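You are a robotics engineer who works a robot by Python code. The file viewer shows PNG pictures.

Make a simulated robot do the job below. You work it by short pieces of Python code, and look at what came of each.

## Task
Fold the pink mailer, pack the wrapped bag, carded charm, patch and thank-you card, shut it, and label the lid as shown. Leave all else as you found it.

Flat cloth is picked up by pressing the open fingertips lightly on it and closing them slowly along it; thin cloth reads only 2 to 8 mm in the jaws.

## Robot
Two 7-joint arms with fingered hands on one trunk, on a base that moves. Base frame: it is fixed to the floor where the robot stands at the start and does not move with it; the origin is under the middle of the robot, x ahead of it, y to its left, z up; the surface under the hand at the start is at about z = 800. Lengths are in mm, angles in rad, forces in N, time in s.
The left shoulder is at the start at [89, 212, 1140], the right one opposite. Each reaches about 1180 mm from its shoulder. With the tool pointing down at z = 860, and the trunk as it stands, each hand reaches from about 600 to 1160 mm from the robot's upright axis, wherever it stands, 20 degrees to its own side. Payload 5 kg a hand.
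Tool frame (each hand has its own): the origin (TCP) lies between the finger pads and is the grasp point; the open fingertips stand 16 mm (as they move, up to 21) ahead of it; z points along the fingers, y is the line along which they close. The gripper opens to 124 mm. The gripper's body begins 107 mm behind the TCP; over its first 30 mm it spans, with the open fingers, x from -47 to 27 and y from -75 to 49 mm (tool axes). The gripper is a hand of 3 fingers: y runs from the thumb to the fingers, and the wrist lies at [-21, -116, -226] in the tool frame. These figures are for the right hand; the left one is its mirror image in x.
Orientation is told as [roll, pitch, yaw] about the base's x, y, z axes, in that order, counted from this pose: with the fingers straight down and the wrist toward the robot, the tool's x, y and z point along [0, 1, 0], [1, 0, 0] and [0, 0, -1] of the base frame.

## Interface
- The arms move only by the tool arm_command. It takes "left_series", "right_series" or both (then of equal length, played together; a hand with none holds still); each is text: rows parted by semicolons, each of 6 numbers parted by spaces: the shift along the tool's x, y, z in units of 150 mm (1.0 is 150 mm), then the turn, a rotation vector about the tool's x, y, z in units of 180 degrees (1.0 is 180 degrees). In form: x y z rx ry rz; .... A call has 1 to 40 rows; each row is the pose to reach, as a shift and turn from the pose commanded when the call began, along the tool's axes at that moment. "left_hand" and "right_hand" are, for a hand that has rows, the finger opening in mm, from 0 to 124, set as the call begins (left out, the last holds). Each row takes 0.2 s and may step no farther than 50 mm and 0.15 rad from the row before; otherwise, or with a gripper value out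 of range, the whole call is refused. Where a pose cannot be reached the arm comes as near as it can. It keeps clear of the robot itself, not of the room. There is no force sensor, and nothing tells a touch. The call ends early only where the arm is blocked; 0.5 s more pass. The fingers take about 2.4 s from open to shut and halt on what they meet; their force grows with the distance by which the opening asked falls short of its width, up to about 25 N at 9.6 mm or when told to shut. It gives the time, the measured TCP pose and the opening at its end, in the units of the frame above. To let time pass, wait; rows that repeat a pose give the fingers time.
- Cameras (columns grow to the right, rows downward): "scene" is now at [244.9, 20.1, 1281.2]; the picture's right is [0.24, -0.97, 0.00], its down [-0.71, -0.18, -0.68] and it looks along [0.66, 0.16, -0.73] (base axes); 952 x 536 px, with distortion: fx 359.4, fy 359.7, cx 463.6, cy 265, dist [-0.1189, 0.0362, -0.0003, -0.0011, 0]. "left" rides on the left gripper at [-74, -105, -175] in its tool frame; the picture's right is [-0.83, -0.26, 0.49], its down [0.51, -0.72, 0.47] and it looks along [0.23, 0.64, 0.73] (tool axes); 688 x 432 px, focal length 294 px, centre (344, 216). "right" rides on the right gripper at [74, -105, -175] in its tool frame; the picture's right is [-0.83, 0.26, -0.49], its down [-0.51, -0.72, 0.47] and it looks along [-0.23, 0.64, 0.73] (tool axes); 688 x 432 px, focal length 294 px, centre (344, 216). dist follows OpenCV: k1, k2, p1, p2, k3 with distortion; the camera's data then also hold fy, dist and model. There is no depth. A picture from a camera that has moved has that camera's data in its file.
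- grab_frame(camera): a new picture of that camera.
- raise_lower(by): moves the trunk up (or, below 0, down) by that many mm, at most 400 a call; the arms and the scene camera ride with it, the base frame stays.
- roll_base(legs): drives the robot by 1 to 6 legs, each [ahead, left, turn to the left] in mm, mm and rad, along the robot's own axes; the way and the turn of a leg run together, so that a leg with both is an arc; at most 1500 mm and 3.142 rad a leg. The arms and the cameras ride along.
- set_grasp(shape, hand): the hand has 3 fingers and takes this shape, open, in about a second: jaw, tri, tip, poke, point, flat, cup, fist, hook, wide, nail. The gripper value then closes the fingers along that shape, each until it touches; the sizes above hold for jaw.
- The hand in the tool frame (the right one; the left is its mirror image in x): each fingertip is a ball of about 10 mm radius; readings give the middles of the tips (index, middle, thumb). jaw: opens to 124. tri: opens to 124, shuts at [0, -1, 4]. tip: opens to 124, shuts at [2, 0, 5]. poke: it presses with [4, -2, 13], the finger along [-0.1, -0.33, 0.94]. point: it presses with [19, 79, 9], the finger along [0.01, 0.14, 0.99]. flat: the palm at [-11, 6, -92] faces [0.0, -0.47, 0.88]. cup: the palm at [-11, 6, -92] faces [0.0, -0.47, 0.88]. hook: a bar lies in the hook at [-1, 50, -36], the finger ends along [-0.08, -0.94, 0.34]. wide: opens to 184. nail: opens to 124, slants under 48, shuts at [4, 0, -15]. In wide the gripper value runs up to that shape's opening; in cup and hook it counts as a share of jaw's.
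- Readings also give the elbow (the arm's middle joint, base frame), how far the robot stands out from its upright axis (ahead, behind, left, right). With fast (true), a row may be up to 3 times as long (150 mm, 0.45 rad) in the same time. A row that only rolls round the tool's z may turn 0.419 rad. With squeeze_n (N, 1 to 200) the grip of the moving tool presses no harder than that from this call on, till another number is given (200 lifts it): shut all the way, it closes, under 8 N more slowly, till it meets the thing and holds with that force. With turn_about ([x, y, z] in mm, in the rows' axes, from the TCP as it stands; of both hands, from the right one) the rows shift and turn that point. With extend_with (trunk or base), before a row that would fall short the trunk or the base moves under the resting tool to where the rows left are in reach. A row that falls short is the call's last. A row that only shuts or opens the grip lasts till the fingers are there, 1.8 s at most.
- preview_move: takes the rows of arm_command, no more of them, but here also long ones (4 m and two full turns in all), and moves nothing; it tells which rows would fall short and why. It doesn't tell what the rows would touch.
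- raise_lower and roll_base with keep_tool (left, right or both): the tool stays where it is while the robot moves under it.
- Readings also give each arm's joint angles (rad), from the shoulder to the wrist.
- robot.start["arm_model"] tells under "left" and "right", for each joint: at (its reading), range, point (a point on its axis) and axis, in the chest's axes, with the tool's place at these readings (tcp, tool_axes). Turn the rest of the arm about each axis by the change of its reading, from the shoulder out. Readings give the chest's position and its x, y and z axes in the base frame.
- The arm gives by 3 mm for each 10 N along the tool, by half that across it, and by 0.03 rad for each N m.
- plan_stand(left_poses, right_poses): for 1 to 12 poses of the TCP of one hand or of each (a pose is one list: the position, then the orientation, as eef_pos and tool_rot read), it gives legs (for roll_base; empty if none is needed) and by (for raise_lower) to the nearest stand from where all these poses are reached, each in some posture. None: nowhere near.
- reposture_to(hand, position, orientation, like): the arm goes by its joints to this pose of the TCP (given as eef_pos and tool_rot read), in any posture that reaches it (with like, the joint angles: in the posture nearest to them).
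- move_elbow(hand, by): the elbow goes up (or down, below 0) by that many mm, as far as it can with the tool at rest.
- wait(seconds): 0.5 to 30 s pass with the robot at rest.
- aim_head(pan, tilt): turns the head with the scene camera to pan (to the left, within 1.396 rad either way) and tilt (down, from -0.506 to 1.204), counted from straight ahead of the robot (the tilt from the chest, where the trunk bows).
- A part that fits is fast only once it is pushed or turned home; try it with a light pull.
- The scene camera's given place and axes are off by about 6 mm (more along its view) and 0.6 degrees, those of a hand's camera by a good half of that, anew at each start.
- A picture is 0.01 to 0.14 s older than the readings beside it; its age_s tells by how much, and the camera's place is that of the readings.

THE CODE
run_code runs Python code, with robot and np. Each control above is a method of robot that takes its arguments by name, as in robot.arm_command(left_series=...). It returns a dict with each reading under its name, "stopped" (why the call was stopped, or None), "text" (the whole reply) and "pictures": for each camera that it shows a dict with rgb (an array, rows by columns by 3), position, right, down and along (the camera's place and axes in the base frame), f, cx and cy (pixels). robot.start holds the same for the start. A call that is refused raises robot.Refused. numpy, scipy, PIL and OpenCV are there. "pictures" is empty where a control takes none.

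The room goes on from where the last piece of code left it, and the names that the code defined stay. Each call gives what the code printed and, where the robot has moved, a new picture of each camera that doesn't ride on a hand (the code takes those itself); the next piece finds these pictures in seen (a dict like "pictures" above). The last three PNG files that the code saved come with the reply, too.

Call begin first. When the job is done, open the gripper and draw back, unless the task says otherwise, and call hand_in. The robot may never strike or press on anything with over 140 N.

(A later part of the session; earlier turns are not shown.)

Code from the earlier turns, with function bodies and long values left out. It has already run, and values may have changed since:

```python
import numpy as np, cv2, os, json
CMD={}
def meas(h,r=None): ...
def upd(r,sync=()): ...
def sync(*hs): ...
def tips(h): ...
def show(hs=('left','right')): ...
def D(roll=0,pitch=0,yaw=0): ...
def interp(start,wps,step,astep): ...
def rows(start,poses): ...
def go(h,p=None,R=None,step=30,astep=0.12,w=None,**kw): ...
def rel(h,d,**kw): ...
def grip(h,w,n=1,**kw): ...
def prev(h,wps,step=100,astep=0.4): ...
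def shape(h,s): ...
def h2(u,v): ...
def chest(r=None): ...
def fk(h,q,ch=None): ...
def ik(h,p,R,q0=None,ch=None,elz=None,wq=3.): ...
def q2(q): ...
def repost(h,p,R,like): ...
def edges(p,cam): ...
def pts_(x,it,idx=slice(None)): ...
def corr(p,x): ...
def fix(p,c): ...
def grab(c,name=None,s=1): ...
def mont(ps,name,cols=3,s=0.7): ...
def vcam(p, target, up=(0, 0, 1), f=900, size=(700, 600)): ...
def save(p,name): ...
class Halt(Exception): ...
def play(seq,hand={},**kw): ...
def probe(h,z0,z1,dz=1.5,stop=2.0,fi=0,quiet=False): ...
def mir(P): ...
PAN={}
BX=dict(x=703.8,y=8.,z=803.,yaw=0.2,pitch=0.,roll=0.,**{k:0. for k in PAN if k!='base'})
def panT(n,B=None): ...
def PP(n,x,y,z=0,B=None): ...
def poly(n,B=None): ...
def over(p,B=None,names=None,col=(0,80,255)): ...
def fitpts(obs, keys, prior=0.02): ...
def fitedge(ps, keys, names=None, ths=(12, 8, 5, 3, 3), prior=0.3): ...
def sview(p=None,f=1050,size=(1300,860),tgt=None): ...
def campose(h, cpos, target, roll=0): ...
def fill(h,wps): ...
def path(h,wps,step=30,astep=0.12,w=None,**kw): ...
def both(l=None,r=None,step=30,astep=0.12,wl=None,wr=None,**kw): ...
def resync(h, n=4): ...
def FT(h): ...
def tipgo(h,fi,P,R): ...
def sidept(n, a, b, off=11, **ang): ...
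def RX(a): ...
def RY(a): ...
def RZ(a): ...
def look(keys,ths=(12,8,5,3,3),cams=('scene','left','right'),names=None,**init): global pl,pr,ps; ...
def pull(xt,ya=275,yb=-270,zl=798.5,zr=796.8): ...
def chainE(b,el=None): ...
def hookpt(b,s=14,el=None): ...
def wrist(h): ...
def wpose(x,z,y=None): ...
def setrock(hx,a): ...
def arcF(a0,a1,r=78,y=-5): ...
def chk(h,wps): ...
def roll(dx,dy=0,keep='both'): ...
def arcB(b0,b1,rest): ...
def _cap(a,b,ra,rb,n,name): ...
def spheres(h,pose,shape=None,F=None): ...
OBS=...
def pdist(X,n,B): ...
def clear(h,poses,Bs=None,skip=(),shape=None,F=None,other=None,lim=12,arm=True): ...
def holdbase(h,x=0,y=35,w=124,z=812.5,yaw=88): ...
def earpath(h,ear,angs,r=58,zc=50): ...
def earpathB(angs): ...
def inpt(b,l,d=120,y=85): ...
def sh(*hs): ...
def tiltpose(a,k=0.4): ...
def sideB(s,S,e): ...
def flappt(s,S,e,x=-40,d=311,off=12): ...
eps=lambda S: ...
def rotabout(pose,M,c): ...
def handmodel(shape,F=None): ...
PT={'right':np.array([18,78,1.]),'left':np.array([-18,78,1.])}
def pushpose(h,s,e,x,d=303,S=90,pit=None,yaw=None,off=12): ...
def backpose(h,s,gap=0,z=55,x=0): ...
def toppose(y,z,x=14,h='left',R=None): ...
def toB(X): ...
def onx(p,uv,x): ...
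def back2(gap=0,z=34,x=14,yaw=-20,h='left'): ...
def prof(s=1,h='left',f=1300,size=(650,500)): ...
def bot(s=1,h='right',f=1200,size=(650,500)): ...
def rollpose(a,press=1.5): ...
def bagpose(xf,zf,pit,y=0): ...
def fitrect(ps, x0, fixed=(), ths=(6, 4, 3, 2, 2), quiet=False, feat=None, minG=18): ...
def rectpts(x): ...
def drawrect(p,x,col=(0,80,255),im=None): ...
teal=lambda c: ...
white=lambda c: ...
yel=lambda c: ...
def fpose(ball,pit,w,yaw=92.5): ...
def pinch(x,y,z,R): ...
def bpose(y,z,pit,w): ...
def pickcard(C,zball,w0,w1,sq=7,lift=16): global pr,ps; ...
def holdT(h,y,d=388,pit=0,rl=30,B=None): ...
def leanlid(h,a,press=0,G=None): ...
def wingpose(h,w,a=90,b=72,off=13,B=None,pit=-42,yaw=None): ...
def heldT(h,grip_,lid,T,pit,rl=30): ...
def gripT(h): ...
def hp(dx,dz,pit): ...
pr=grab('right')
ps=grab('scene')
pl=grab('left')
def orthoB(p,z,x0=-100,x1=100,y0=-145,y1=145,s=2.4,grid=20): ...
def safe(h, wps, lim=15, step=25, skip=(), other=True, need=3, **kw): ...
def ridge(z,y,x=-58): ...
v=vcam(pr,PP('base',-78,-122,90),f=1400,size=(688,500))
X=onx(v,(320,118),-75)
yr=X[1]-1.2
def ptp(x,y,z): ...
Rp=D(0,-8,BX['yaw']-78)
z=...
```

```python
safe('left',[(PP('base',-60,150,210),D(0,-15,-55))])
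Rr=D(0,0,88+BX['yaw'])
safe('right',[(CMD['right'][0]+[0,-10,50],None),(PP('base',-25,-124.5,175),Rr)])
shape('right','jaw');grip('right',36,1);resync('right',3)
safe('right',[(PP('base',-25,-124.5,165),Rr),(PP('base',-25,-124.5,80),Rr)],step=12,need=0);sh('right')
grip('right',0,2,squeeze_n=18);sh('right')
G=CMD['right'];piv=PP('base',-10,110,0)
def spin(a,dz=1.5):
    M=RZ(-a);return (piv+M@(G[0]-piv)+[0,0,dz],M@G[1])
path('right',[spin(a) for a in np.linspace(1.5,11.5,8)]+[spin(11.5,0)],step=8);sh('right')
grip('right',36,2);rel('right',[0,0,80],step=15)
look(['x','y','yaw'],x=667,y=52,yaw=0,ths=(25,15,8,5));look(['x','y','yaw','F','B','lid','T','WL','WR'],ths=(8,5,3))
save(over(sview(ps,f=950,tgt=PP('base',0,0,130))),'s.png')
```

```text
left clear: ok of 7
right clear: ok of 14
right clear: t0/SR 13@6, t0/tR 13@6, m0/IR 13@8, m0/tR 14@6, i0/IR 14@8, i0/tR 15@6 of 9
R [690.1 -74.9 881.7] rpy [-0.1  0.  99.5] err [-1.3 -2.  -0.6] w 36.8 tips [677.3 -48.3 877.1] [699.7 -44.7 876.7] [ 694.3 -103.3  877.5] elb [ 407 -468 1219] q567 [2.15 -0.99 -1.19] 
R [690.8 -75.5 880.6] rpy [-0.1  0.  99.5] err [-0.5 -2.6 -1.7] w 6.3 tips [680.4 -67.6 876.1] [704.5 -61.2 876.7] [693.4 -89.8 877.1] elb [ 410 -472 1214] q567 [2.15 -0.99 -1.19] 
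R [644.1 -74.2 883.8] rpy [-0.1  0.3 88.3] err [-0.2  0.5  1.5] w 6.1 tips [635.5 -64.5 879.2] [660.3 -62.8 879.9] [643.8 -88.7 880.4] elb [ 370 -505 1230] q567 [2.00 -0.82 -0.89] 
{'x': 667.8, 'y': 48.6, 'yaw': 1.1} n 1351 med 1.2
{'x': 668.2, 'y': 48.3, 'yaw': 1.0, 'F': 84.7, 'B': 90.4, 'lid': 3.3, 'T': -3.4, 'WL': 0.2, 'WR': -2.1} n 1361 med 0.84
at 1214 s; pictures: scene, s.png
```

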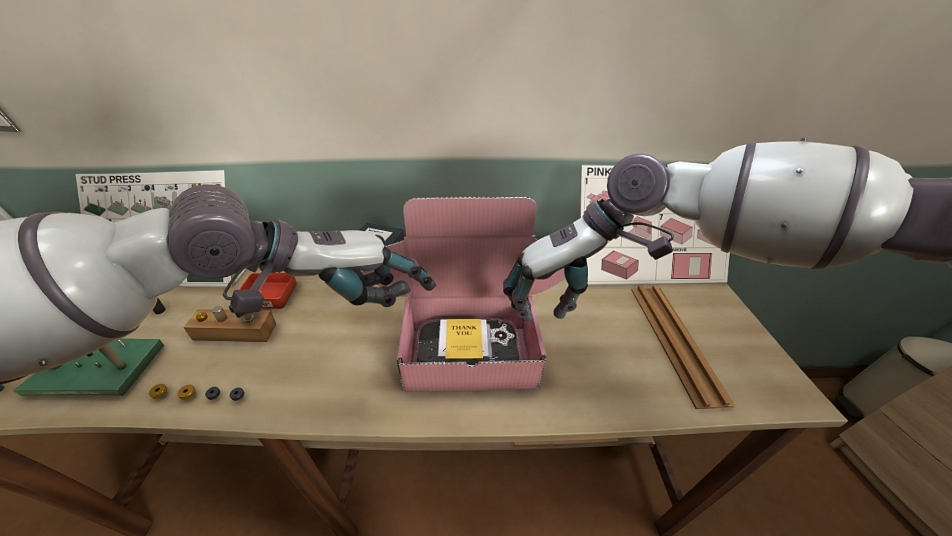

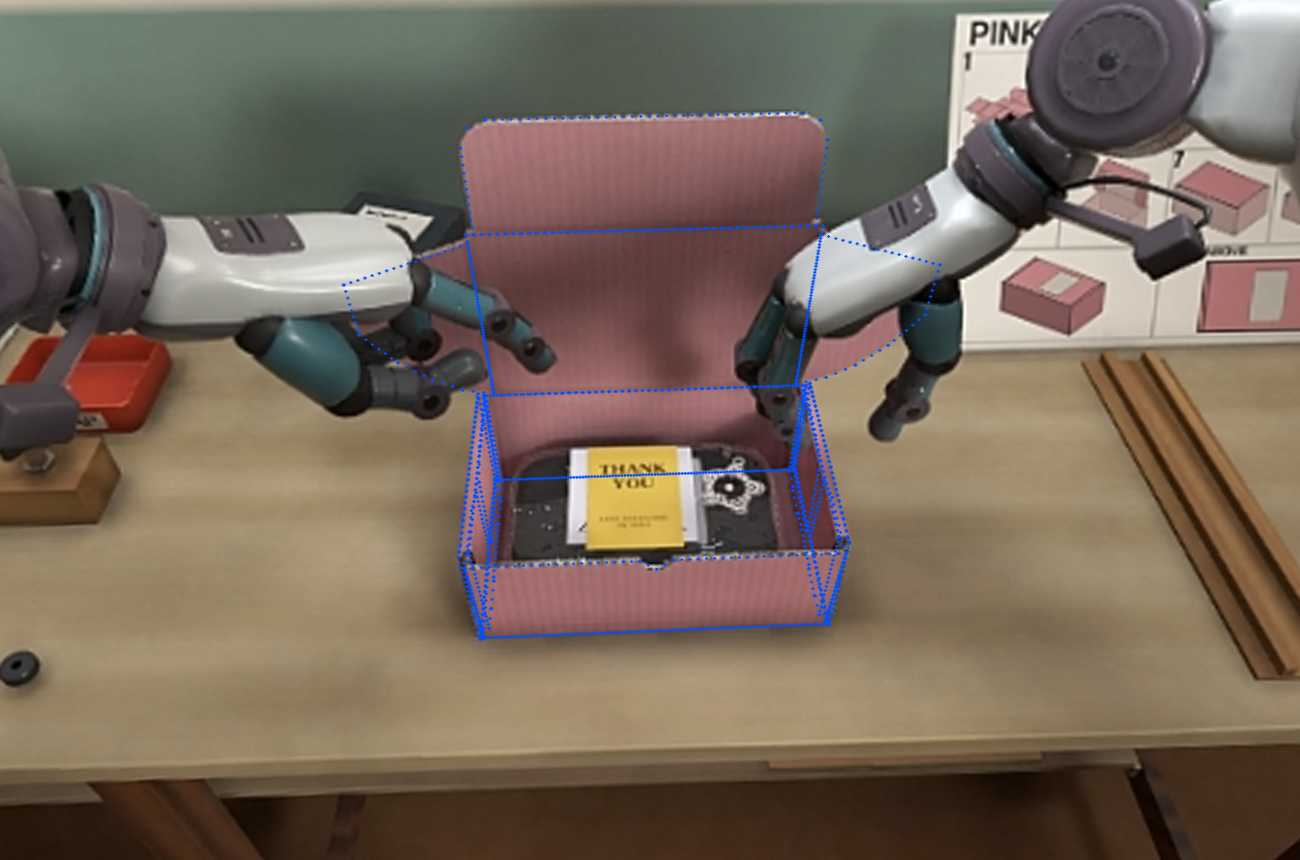

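```python
def holdpose(h,z,x=26,pit=8,rl=12):
    s=1 if h=='right' else -1
    R=RZ(BX['yaw'])@RY(pit)@D(s*rl,0,0)
    return (PP('base',x,8-s*6,z)-R@np.array([0,0,4.5]),R)
safe('left',[(PP('base',-60,230,210),D(0,-35,-70))]);shape('left','poke')
grip('right',6,1)
safe('right',[(PP('base',-40,-70,170),D(5,0,45)),holdpose('right',130,-10)])
resync('right',3)
wp=[holdpose('right',95,0),holdpose('right',84,26)]
clear('right',interp(CMD['right'],wp,8,.1),lim=15);chk('right',wp+[holdpose('right',66)])
path('right',wp,step=8)
for z in (78,74,70,66):
    go('right',*holdpose('right',z),step=4);e=meas('right')[0]-CMD['right'][0];print(z,e)
    if e[2]>5.5: break
sh('right');look(['x','y','yaw','B','lid','T','WL','WR'],lid=-8,ths=(15,8,5,3))
mont([over(vcam(ps,PP('lid',230,30),f=800,size=(688,500))),over(vcam(pl,PP('lid',200,0),f=600,size=(688,500)))],'a.png',2,1)
```

```text
left clear: ok of 8
right clear: palm/lid 10@13, m2/lid 12@13, palm/T 14@13 of 14
right clear: palm/lid -23@8, m2/lid -15@8, i2/lid -13@8, i1/lid -5@8, m1/lid -4@8, m1/B 8@8, i0/lid 9@8, m0/lid 10@8, i0/B 10@8, m0/B 10@8, i1/B 11@8 of 9
78 [ 2.1 -1.3 -2.7]
74 [ 2.  -1.4  0.7]
70 [ 1.2 -3.   3.5]
66 [ 1.3 -2.8  7.1]
R [696.1  47.  879.8] rpy [11.6  7.3  0.9] err [ 1.3 -2.8  7.1] w 4.7 tips [707.2  57.2 874.8] [705.5  32.  872.5] [682.1  47.2 877.4] elb [ 455 -407 1259] q567 [0.98 -0.95 1.59] 
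{'x': 680.9, 'y': 45.3, 'yaw': 5.3, 'B': 89.5, 'lid': 4.5, 'T': 882.0, 'WL': -0.3, 'WR': -0.8} n 950 med 0.93
at 1229 s; pictures: scene, a.png
```

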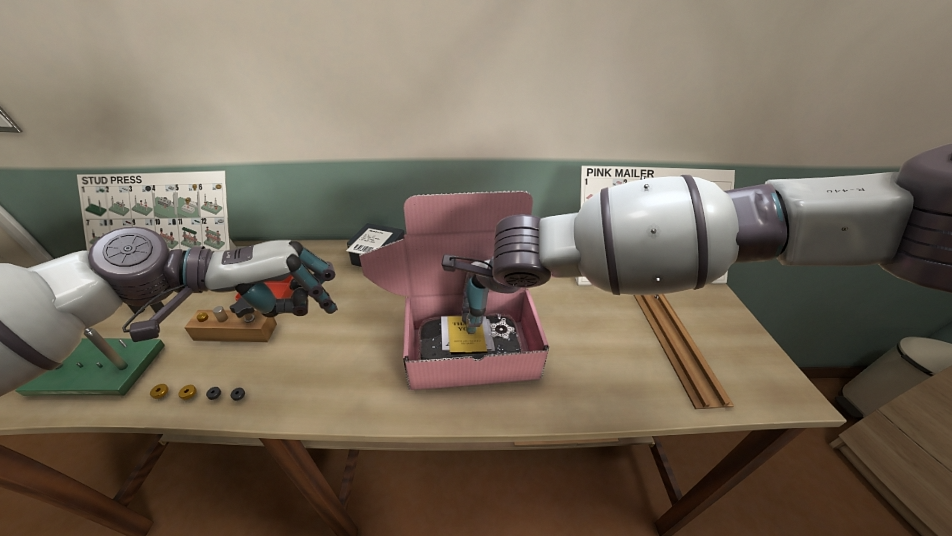

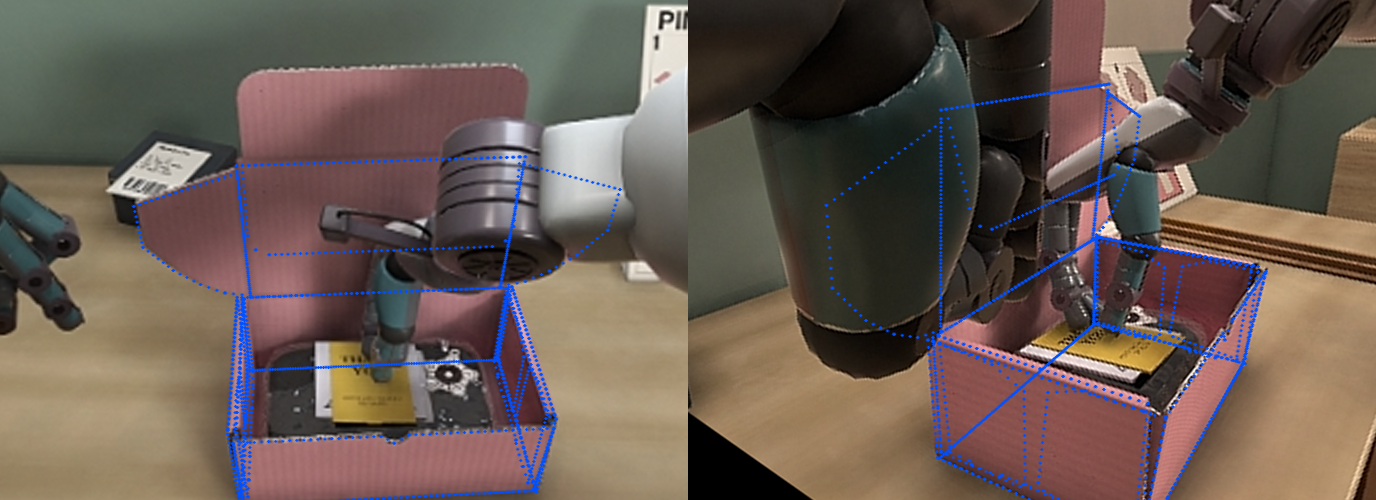

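```python
BX.update(T=0)
G=CMD['right'];cb=G[0]+G[1]@FT('right')[:2].mean(0)
def rock(a):
    Rb=RZ(BX['yaw']);M=Rb@RY(a)@Rb.T;return (cb+M@(G[0]-cb),M@G[1])
chk('right',[rock(14)]);path('right',[rock(a) for a in np.linspace(2,14,7)],step=6);sh('right')
look(['x','y','yaw','B','lid'],lid=-8,T=0,ths=(20,15,8,5,3));look(['x','y','yaw','B','lid','T','WL'],ths=(6,4,3))
mont([over(vcam(ps,PP('lid',230,30),f=800,size=(688,500))),over(vcam(pl,PP('lid',200,0),f=600,size=(688,500)))],'a.png',2,1)
```

```text
R [699.8  48.2 881.6] rpy [10.1 21.   0.1] err [ 3.1 -1.8  6.7] w 4.1 tips [709.4  58.2 873.8] [707.6  35.1 870.8] [685.6  48.5 882.6] elb [ 470 -380 1267] q567 [1.36 -1.00 1.34] 
{'x': 680.3, 'y': 44.9, 'yaw': 5.3, 'B': 84.8, 'lid': -7.2} n 1061 med 0.74
{'x': 680.3, 'y': 44.9, 'yaw': 5.4, 'B': 84.9, 'lid': -6.0, 'T': -8.0, 'WL': -1.3} n 1063 med 0.77
at 1230 s; pictures: scene, a.png
```

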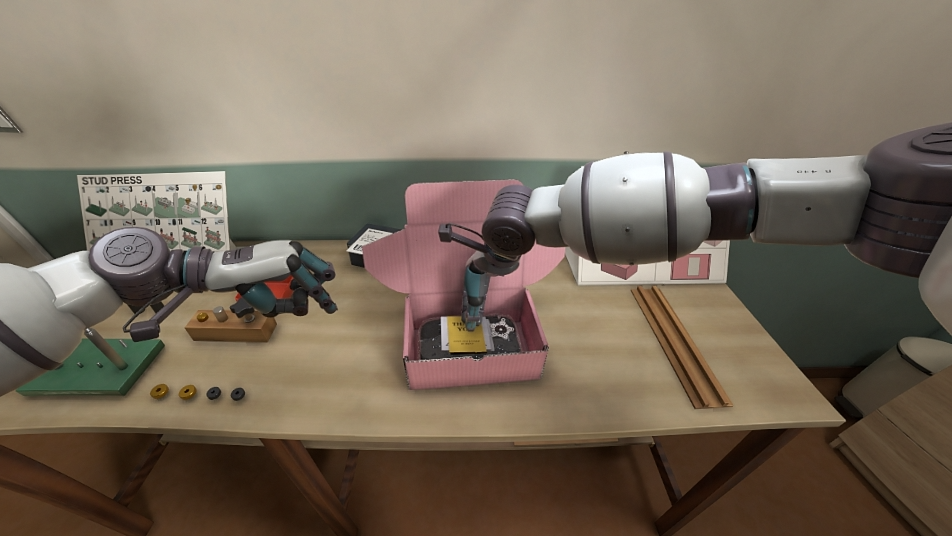

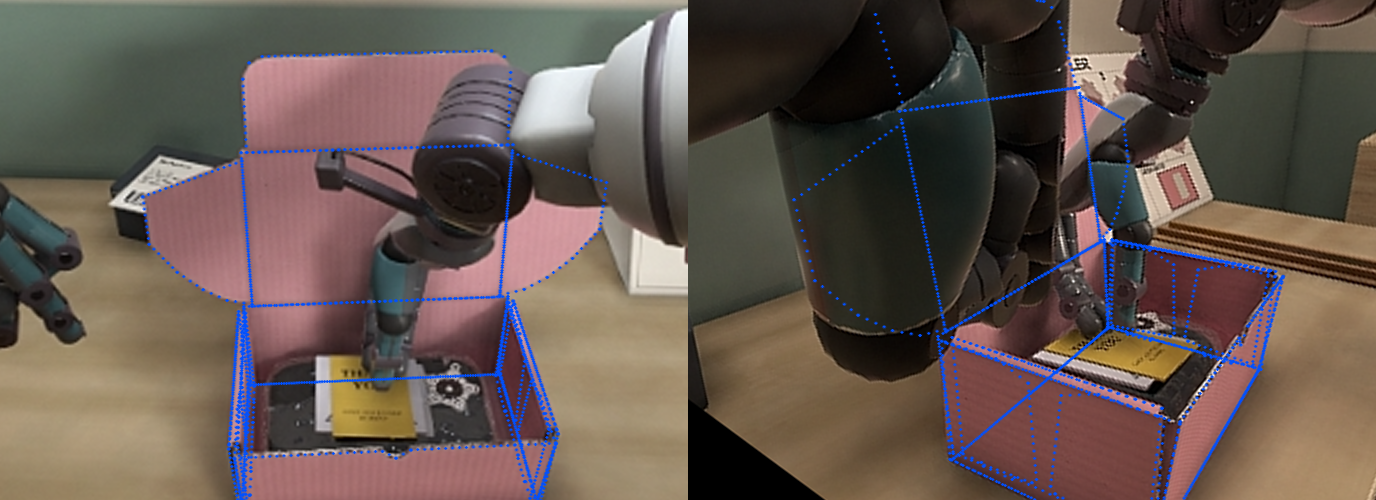

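```python
def wingseq(h,ws,a=82):
    PB=[wingpose(h,w,a=a) for w in ws];return [x[0] for x in PB],[x[1] for x in PB]
P,Bs=wingseq('left',np.arange(0,136,7.5))
clear('left',P,Bs,skip=[('i0','WL')],other=CMD['right'],lim=15)
pre=[(P[0][0]+[-80,75,0],D(0,-40,-80)),(P[0][0]+[14,65,0],P[0][1]),(P[0][0]+[14,0,0],P[0][1])]
safe('left',pre,step=22);resync('left',2)
ims=[];y0=BX['yaw']
for wsq in (np.arange(0,46,7.5),np.arange(52.5,91,7.5)):
    P,Bs=wingseq('left',wsq);path('left',P,step=10);sh('left')
    look(['x','y','yaw','B','lid','WL'],WL=wsq[-1]-2,ths=(15,8,5,3))
    ims+=[over(vcam(ps,PP('lid',230,60),f=800,size=(688,500))),over(vcam(pr,PP('lid',230,110),f=400,size=(688,500)))]
    if abs(BX['yaw']-y0)>3: break
mont(ims,'a.png',2,1)
```

```text
left clear: i1/WL -6@0, t0/WL 7@0, m1/WL 10@18 of 19
left clear: i1/WL 6@23, t0/WL 7@23, i0/WL 10@23 of 24
L [727.3 231.9 988.7] rpy [ -0.3 -42.1 -81.4] err [-0.4 -0.5 -0.2] w 0.0 tips [722.6 228.4 985.4] [ 733.4  273.7 1028.2] [ 712.3  266.5 1023.3] elb [ 307  637 1056] q567 [2.46 -1.00 -1.34] 
{'x': 681.4, 'y': 45.1, 'yaw': 5.1, 'B': 85.0, 'lid': -4.9, 'WL': 43.7} n 998 med 1.01
L [702.8 182.1 993.8] rpy [ -0.1 -42.3 -71.2] err [ 1.7 -1.   0.2] w 0.0 tips [693.9 187.6 988.2] [ 701.2  224.5 1033.1] [ 681.8  213.5 1028.1] elb [ 280  658 1062] q567 [2.35 -0.64 -1.18] 
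{'x': 681.3, 'y': 45.2, 'yaw': 5.0, 'B': 83.9, 'lid': -3.8, 'WL': 83.6} n 1036 med 0.79
at 1239 s; pictures: scene, a.png
```

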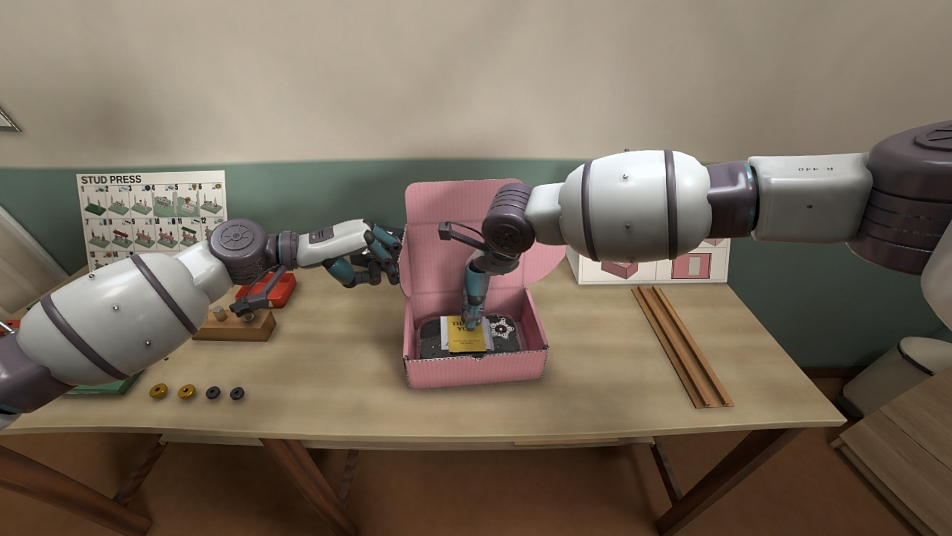

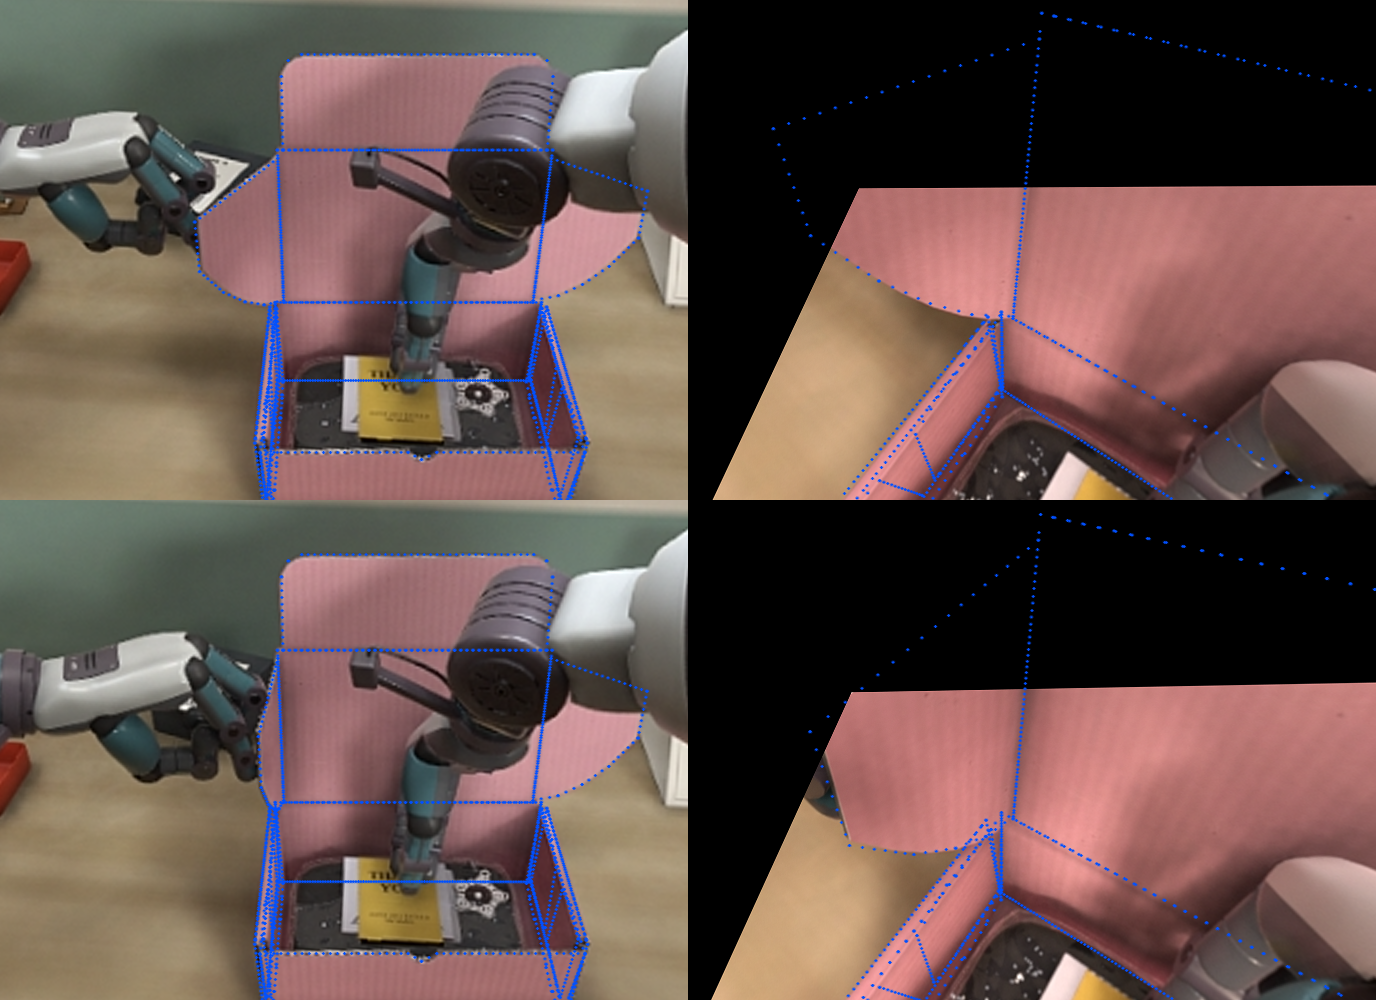

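```python
def wing2(h,w,a=85,b=63,off=11): return wingpose(h,w,a=a,b=b,off=off,yaw=np.interp(w,[90,140],[78,76]))[0]
ims=[]
for wsq in ([93,100,107,114],[120,126,132]):
    path('left',[wing2('left',w) for w in wsq],step=8);sh('left')
    look(['x','y','yaw','B','lid','WL'],WL=wsq[-1]-4,ths=(15,8,5,3))
    ims+=[over(vcam(ps,PP('lid',230,60),f=800,size=(688,500))),over(vcam(pr,PP('lid',220,80),f=400,size=(688,500)))]
mont(ims,'a.png',2,1)
```

```text
L [716.1 155.3 993.9] rpy [ -0.5 -42.2 -71.8] err [ 0.2 -0.4 -0.7] w 0.0 tips [708.4 158.9 989. ] [ 715.3  197.7 1033.3] [ 695.7  187.1 1028.4] elb [ 303  642 1060] q567 [2.33 -0.63 -1.16] 
{'x': 681.5, 'y': 45.1, 'yaw': 5.0, 'B': 84.2, 'lid': -4.3, 'WL': 106.6} n 882 med 0.77
L [725.2 137.1 994.2] rpy [ -0.4 -42.2 -71.3] err [-0.  -0.9  0.7] w 0.0 tips [718.1 141.2 988.9] [ 724.9  181.3 1033. ] [ 704.5  168.7 1028.7] elb [ 313  631 1059] q567 [2.30 -0.60 -1.13] 
{'x': 681.6, 'y': 45.2, 'yaw': 5.2, 'B': 85.2, 'lid': -5.5, 'WL': 124.4} n 864 med 0.83
at 1242 s; pictures: scene, a.png
```

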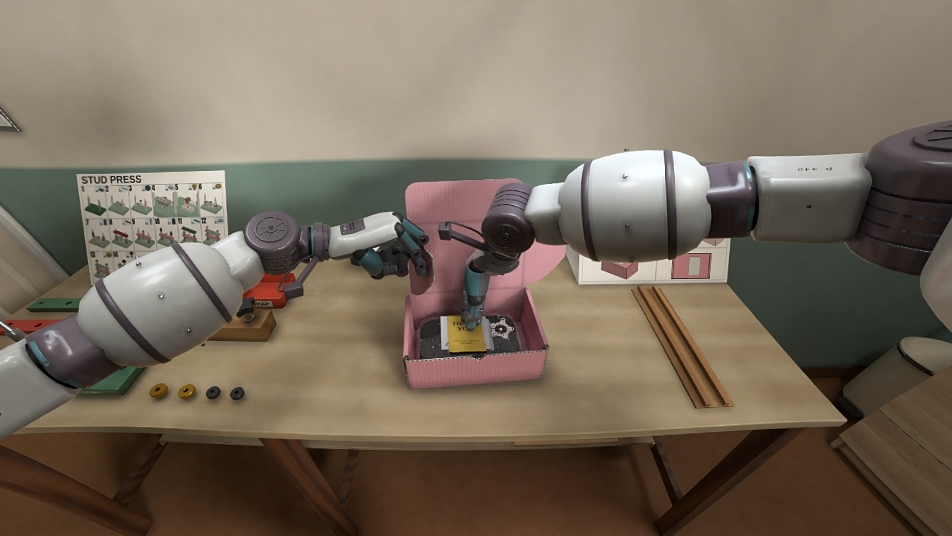

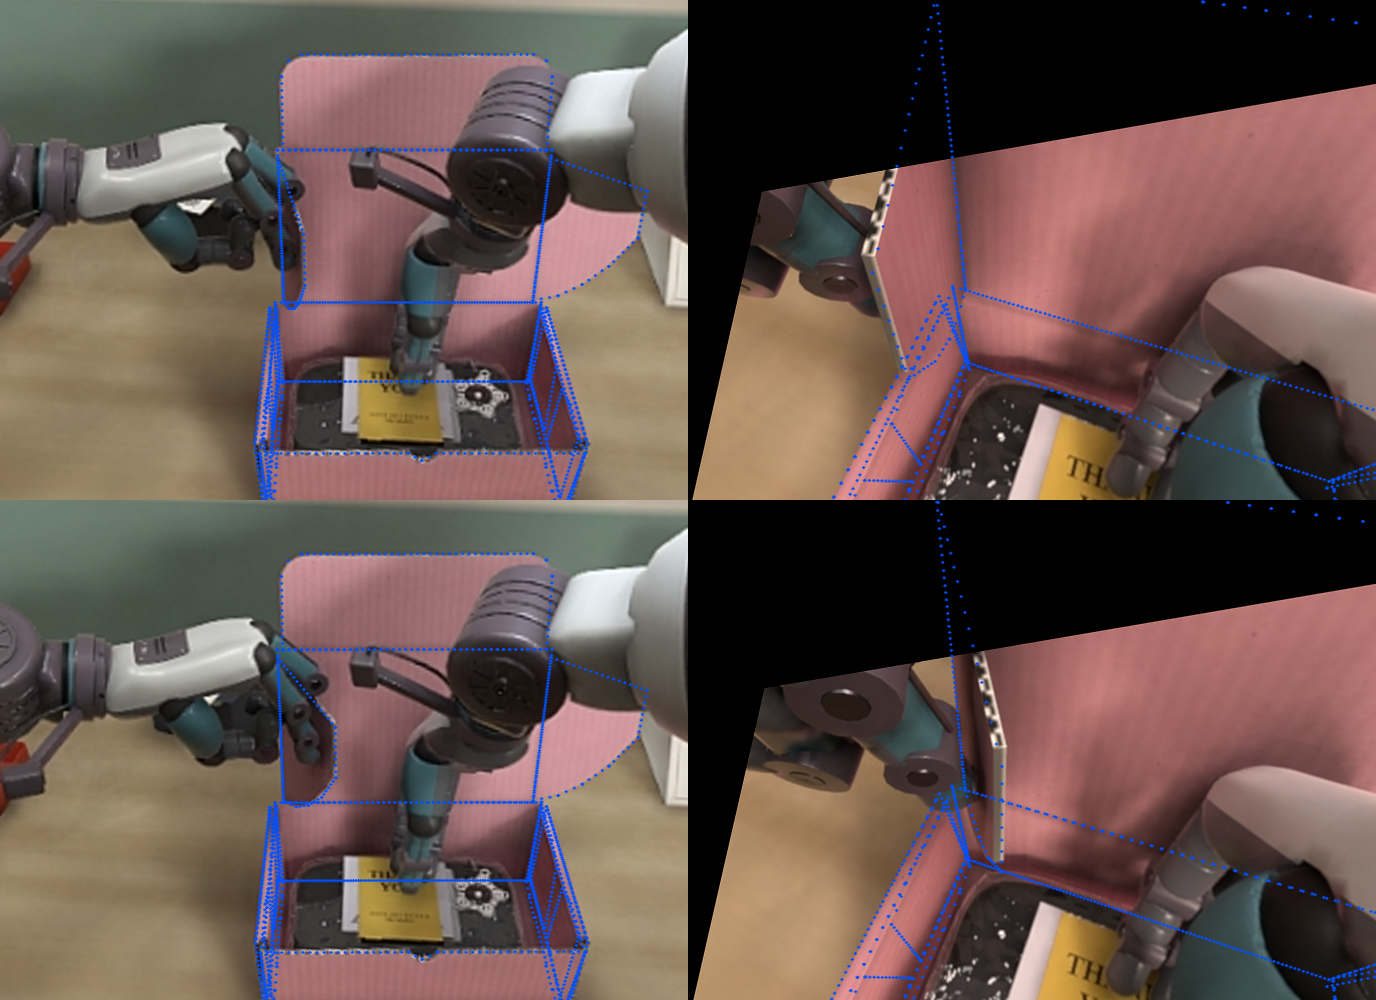

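```python
import inspect, linecache
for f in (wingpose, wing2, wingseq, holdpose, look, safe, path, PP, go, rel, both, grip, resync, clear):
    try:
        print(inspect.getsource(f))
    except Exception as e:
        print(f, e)
print(BX)
sh()
```

```text
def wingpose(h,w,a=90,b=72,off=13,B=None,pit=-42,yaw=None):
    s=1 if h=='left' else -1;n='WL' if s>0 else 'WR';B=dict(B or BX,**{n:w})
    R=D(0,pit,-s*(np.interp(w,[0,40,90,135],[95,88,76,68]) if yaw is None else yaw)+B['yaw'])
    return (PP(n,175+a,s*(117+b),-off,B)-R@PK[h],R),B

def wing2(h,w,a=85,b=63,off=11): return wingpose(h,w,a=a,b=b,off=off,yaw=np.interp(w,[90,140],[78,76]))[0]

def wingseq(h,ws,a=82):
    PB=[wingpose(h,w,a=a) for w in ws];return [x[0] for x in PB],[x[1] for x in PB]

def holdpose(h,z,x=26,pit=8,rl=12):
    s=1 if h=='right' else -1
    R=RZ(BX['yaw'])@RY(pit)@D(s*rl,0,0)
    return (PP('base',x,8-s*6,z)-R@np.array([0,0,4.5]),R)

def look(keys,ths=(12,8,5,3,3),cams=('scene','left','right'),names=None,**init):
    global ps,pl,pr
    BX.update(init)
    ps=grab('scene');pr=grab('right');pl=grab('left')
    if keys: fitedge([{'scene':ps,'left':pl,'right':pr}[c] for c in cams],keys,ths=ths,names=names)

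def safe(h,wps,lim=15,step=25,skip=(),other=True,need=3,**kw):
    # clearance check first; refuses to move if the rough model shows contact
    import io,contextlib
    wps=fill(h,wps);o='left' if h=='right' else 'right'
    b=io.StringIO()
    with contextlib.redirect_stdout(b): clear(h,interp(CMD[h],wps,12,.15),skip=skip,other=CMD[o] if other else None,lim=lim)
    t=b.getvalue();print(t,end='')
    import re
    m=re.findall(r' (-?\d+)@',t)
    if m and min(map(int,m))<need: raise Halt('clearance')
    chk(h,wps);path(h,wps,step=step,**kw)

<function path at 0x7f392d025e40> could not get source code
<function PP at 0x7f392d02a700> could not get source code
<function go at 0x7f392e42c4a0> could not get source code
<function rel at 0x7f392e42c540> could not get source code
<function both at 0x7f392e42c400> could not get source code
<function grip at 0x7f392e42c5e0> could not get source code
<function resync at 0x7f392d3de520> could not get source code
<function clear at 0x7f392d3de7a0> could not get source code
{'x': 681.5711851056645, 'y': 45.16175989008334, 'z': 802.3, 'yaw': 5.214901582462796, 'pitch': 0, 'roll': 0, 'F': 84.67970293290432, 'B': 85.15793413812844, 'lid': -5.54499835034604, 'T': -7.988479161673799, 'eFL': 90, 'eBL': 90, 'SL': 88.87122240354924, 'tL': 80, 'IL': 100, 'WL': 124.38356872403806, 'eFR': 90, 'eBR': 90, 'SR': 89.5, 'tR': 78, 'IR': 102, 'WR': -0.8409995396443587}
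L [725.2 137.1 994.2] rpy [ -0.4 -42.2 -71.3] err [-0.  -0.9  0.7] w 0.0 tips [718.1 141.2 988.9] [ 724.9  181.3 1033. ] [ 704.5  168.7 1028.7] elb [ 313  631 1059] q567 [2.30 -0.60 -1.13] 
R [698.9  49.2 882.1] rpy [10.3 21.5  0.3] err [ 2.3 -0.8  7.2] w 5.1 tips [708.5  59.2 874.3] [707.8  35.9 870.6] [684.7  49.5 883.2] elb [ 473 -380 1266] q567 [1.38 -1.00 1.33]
at 1242 s; pictures: none, as the robot has not moved
```

```python
import re
keys=[k for k in linecache.cache if k.startswith('code')]
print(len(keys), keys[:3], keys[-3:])
def src(name):
    out=None
    for k in sorted(keys,key=lambda s:int(re.sub(r'\D','',s) or 0)):
        e=linecache.cache[k]
        if len(e)<3: continue
        L=e[2]
        for i,l in enumerate(L):
            if l.startswith('def '+name+'('):
                j=i+1
                while j<len(L) and (L[j].startswith((' ','\t')) or not L[j].strip()): j+=1
                out=(k,''.join(L[i:j]))
    return out
for n in ['path','PP','panT','go','rel','both','grip','resync','clear','fitedge','over','sview','vcam','fill','interp','chk','prev']:
    r=src(n);print('#',n,r[0] if r else None);print(r[1] if r else '')
```

```text
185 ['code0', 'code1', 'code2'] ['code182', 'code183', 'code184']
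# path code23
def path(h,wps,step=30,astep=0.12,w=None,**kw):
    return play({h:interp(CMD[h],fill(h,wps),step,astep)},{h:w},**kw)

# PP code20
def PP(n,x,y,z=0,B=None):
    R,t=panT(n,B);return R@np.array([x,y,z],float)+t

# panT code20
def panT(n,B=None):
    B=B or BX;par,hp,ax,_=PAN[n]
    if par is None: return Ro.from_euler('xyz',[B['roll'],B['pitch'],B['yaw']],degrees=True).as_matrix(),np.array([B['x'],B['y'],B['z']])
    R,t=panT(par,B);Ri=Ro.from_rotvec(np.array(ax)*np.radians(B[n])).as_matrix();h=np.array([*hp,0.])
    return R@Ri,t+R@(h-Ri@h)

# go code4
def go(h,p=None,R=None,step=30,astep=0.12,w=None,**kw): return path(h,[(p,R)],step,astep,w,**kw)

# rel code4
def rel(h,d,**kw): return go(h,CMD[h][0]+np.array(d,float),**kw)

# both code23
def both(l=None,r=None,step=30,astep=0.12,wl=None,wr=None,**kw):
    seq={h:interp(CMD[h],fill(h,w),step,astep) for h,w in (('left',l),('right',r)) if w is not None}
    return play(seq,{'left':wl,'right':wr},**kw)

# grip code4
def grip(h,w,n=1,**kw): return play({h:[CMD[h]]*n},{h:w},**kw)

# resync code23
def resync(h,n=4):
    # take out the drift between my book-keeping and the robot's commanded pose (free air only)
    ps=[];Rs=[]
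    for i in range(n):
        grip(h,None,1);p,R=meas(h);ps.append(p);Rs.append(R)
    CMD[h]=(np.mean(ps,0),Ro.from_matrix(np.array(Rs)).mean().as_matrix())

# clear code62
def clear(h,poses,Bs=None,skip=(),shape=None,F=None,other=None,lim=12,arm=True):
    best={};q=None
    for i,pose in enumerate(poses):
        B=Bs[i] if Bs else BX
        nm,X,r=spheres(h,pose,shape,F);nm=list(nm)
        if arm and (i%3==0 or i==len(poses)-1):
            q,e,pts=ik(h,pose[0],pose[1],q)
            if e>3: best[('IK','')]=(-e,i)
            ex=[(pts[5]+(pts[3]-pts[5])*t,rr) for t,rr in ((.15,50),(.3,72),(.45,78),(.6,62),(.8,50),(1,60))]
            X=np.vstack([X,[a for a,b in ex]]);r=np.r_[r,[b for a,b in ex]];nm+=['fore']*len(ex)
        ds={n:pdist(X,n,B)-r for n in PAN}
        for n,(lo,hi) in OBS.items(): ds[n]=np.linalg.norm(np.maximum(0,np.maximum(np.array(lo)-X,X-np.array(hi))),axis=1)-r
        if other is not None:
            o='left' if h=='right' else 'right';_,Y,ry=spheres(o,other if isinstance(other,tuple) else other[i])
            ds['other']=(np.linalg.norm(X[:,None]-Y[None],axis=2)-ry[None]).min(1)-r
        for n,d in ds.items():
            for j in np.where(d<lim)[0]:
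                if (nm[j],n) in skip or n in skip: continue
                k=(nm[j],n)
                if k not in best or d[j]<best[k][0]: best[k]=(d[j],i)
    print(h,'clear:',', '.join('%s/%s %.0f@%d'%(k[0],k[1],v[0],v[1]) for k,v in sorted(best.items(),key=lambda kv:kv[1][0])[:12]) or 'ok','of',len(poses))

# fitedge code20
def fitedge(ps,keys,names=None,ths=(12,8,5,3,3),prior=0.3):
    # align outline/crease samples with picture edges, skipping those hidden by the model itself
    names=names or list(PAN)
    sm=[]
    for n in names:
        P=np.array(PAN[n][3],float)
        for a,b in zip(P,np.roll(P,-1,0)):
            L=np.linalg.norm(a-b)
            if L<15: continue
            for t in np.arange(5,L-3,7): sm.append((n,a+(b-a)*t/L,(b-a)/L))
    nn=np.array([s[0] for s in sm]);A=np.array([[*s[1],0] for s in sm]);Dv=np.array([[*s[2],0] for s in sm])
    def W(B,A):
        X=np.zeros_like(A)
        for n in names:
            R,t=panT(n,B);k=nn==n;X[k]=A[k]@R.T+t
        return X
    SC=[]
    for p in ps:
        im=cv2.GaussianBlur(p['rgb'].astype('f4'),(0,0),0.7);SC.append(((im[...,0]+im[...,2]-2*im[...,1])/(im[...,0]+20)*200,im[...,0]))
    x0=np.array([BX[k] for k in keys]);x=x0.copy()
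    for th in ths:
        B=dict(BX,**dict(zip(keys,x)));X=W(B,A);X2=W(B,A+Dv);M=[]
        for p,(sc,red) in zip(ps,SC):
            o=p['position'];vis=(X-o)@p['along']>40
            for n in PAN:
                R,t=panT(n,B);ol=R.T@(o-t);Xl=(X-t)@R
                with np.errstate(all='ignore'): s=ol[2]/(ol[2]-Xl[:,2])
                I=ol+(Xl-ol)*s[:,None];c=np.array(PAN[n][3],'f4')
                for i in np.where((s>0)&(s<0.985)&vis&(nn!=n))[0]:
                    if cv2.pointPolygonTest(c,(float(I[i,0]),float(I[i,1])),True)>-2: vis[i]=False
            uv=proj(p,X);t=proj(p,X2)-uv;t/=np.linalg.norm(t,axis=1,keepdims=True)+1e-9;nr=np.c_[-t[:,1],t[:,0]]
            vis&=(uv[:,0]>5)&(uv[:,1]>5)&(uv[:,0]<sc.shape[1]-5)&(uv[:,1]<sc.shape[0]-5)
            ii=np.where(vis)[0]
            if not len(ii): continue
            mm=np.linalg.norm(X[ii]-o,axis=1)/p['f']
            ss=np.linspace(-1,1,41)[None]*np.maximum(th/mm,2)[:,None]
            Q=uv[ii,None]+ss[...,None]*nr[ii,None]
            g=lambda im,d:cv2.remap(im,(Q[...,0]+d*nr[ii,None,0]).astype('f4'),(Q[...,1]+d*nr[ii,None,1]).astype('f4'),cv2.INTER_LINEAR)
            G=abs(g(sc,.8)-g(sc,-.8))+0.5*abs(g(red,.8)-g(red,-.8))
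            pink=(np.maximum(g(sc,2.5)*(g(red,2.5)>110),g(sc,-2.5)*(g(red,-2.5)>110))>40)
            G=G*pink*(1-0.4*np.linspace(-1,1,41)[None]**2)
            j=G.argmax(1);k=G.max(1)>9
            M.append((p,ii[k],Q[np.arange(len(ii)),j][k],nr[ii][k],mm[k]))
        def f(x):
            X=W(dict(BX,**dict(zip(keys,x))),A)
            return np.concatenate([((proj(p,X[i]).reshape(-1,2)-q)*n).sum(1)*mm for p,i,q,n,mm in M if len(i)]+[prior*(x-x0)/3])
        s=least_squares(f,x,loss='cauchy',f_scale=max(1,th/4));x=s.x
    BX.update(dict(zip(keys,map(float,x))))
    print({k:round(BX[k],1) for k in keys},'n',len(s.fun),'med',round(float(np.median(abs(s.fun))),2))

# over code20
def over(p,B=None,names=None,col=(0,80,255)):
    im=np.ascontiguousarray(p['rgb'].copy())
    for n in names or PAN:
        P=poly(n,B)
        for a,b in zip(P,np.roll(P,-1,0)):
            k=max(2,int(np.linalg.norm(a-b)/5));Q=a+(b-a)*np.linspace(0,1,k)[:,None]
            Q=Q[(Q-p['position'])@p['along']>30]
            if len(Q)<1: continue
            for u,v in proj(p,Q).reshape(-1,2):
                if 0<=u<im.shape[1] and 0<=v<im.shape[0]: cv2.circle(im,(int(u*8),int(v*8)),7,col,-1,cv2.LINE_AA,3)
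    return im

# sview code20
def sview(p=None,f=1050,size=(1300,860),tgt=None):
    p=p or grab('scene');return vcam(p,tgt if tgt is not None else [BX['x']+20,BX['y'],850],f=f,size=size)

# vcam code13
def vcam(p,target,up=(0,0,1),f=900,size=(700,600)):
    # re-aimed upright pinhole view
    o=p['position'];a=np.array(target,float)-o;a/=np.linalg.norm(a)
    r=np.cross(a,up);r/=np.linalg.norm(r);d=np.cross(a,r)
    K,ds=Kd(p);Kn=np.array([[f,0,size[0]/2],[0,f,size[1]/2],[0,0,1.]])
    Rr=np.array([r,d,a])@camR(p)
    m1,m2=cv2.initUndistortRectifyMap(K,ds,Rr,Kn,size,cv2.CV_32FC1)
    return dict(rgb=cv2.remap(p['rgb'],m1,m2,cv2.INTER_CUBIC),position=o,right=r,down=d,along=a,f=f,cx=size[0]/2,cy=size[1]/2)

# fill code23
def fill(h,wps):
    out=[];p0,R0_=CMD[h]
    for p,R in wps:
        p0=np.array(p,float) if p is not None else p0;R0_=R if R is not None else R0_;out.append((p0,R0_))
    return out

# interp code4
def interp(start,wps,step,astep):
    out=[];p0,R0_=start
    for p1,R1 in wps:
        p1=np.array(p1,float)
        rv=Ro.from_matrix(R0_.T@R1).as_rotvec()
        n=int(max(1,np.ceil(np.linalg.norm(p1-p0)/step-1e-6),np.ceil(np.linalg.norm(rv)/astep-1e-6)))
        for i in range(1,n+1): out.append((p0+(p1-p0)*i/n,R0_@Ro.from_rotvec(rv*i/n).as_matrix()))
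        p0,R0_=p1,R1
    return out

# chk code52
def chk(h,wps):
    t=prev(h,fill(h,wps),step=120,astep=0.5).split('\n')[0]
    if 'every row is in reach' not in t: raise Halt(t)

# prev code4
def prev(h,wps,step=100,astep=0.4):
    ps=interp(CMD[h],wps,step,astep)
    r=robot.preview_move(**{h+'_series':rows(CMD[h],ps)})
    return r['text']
at 1242 s; pictures: none, as the robot has not moved
```

```python
for n in ['play','mont','save','spheres','tipgo','shape','roll','repost','ik','fitrect','rectpts','drawrect','holdT','ortho','grab']:
    r=src(n);print('#',n,r[0] if r else None);print(r[1] if r else '')
print({k:(v[0],v[1],v[2],np.round(v[3]).astype(int).tolist()) for k,v in PAN.items() if k in('lid','T','WL','WR','F','B')})
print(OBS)
look([])
save(sview(ps)['rgb'],'a.png') if False else None
```

```text
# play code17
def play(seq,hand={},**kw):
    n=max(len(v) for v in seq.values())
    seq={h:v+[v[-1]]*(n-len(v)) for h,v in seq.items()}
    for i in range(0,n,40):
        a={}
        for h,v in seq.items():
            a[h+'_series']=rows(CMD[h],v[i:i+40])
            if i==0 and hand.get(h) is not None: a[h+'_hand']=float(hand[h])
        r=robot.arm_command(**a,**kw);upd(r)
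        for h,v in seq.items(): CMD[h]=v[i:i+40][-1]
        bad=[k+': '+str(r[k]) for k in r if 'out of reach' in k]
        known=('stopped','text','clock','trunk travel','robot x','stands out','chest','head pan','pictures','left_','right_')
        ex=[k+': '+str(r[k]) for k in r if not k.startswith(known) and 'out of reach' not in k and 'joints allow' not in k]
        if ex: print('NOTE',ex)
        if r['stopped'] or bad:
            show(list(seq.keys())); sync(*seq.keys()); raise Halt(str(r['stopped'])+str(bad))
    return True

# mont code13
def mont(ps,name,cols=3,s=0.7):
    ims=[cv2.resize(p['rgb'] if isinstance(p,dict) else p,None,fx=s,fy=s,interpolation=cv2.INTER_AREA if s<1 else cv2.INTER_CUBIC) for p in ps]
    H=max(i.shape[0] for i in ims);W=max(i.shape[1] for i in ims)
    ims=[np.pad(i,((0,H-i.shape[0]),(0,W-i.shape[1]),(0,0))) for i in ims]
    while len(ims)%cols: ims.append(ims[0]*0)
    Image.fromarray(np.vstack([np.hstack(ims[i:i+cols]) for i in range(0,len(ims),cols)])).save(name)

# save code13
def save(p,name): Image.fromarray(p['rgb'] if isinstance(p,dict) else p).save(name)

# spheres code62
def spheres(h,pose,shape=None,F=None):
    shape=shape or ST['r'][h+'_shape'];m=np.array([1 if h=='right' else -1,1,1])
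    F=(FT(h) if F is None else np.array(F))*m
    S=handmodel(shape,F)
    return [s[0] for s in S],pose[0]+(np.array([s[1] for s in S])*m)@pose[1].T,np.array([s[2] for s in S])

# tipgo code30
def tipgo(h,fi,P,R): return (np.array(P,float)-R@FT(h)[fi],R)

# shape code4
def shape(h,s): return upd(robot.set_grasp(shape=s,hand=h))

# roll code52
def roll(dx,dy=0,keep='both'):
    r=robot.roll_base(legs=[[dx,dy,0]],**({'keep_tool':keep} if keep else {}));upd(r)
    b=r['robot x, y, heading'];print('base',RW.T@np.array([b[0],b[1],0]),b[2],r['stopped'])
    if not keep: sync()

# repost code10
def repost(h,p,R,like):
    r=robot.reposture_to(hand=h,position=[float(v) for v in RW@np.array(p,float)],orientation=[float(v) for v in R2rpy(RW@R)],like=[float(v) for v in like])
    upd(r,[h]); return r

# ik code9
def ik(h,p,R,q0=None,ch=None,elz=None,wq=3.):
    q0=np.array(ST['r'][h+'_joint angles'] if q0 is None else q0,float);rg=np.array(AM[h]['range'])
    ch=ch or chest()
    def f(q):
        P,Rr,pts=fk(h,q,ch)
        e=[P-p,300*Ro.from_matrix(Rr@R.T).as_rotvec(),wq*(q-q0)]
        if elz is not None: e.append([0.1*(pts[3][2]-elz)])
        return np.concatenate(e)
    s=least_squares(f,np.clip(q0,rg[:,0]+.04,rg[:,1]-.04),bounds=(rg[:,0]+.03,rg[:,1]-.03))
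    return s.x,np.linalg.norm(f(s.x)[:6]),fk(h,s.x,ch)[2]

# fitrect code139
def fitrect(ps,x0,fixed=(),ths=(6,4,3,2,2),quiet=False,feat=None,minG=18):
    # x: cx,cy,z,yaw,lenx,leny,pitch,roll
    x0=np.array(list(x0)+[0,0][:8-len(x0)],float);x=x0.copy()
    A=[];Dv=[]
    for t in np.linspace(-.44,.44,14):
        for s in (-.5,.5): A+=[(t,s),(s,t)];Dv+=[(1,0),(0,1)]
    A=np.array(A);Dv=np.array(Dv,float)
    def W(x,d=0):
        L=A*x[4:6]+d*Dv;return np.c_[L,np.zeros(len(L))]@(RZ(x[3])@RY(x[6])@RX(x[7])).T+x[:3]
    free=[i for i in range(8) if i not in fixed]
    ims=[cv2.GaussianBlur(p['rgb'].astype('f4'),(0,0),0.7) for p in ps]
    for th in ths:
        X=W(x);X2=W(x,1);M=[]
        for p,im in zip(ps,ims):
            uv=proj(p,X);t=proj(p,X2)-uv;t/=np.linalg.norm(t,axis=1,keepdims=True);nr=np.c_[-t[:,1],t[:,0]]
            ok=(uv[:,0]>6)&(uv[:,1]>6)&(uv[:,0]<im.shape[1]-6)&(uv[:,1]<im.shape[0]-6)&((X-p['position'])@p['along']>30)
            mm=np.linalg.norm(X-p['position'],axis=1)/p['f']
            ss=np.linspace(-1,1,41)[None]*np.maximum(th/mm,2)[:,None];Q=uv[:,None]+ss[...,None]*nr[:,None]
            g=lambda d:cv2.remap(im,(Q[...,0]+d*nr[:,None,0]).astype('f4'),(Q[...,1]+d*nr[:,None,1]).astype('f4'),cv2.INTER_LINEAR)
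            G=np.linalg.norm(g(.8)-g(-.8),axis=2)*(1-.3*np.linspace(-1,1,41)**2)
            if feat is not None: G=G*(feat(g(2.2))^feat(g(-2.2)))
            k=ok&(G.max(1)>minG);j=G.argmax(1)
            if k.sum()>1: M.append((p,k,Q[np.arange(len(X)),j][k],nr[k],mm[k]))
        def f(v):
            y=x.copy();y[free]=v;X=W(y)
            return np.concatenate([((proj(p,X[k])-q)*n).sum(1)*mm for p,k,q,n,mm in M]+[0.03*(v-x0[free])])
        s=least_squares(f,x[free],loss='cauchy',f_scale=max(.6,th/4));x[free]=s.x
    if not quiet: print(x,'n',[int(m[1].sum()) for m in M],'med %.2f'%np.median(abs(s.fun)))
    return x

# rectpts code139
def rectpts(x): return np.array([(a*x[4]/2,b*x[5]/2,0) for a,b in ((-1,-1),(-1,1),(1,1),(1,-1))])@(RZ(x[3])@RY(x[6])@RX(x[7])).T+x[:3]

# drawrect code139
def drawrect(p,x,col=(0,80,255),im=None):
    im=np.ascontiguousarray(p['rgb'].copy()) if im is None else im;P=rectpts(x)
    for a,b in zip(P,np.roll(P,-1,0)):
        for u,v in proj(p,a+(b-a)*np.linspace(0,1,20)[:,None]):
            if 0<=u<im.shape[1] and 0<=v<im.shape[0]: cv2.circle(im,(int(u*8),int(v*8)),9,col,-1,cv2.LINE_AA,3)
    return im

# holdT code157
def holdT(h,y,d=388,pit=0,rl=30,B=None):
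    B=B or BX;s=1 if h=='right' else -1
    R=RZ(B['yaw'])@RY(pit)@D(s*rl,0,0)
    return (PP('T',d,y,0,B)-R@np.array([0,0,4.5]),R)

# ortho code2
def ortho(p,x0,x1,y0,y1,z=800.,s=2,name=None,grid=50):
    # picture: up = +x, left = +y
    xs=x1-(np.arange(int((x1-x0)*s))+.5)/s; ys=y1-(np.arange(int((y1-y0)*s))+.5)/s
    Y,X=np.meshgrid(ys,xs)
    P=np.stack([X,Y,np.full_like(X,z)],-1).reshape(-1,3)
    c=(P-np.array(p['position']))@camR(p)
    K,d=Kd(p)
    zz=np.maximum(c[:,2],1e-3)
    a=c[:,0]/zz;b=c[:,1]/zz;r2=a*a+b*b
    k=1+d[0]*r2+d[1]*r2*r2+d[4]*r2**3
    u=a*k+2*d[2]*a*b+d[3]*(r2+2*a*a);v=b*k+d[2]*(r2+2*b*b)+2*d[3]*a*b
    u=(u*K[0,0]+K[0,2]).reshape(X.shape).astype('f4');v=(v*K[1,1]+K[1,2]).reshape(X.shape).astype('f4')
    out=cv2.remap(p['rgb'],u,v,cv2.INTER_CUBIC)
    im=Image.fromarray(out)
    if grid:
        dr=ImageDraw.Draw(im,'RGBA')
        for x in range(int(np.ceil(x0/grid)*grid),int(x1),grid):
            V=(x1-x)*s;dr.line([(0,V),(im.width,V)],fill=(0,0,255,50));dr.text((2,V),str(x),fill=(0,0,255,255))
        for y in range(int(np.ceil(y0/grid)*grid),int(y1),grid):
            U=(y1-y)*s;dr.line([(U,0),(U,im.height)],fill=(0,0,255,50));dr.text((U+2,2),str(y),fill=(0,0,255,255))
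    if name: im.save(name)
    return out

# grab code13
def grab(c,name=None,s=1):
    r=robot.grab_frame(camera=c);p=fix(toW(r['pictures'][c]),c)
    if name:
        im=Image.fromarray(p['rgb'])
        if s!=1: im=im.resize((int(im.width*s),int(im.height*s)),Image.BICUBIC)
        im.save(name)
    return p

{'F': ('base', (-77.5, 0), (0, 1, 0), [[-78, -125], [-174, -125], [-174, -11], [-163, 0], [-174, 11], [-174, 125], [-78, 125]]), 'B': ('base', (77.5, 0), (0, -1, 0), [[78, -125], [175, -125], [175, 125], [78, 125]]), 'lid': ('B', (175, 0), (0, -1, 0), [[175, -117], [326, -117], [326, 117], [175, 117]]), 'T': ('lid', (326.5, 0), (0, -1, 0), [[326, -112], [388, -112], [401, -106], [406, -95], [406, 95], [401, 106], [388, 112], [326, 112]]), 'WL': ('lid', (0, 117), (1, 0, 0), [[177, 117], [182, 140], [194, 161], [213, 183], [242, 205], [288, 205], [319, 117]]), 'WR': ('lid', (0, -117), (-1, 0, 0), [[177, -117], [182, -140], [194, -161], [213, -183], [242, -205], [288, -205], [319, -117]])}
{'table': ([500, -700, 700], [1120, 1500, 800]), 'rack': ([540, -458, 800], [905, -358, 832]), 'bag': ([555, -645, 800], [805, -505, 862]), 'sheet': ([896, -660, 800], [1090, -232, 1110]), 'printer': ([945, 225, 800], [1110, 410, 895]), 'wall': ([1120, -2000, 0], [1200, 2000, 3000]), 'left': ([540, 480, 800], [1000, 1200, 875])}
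at 1242 s; pictures: none, as the robot has not moved
```

```python
v=sview(ps,tgt=[720,45,930],f=800,size=(1100,860));save(over(v),'a.png');mont([over(pl),over(pr)],'b.png',cols=2,s=1)
```

```text
at 1242 s; pictures: a.png, b.png
```

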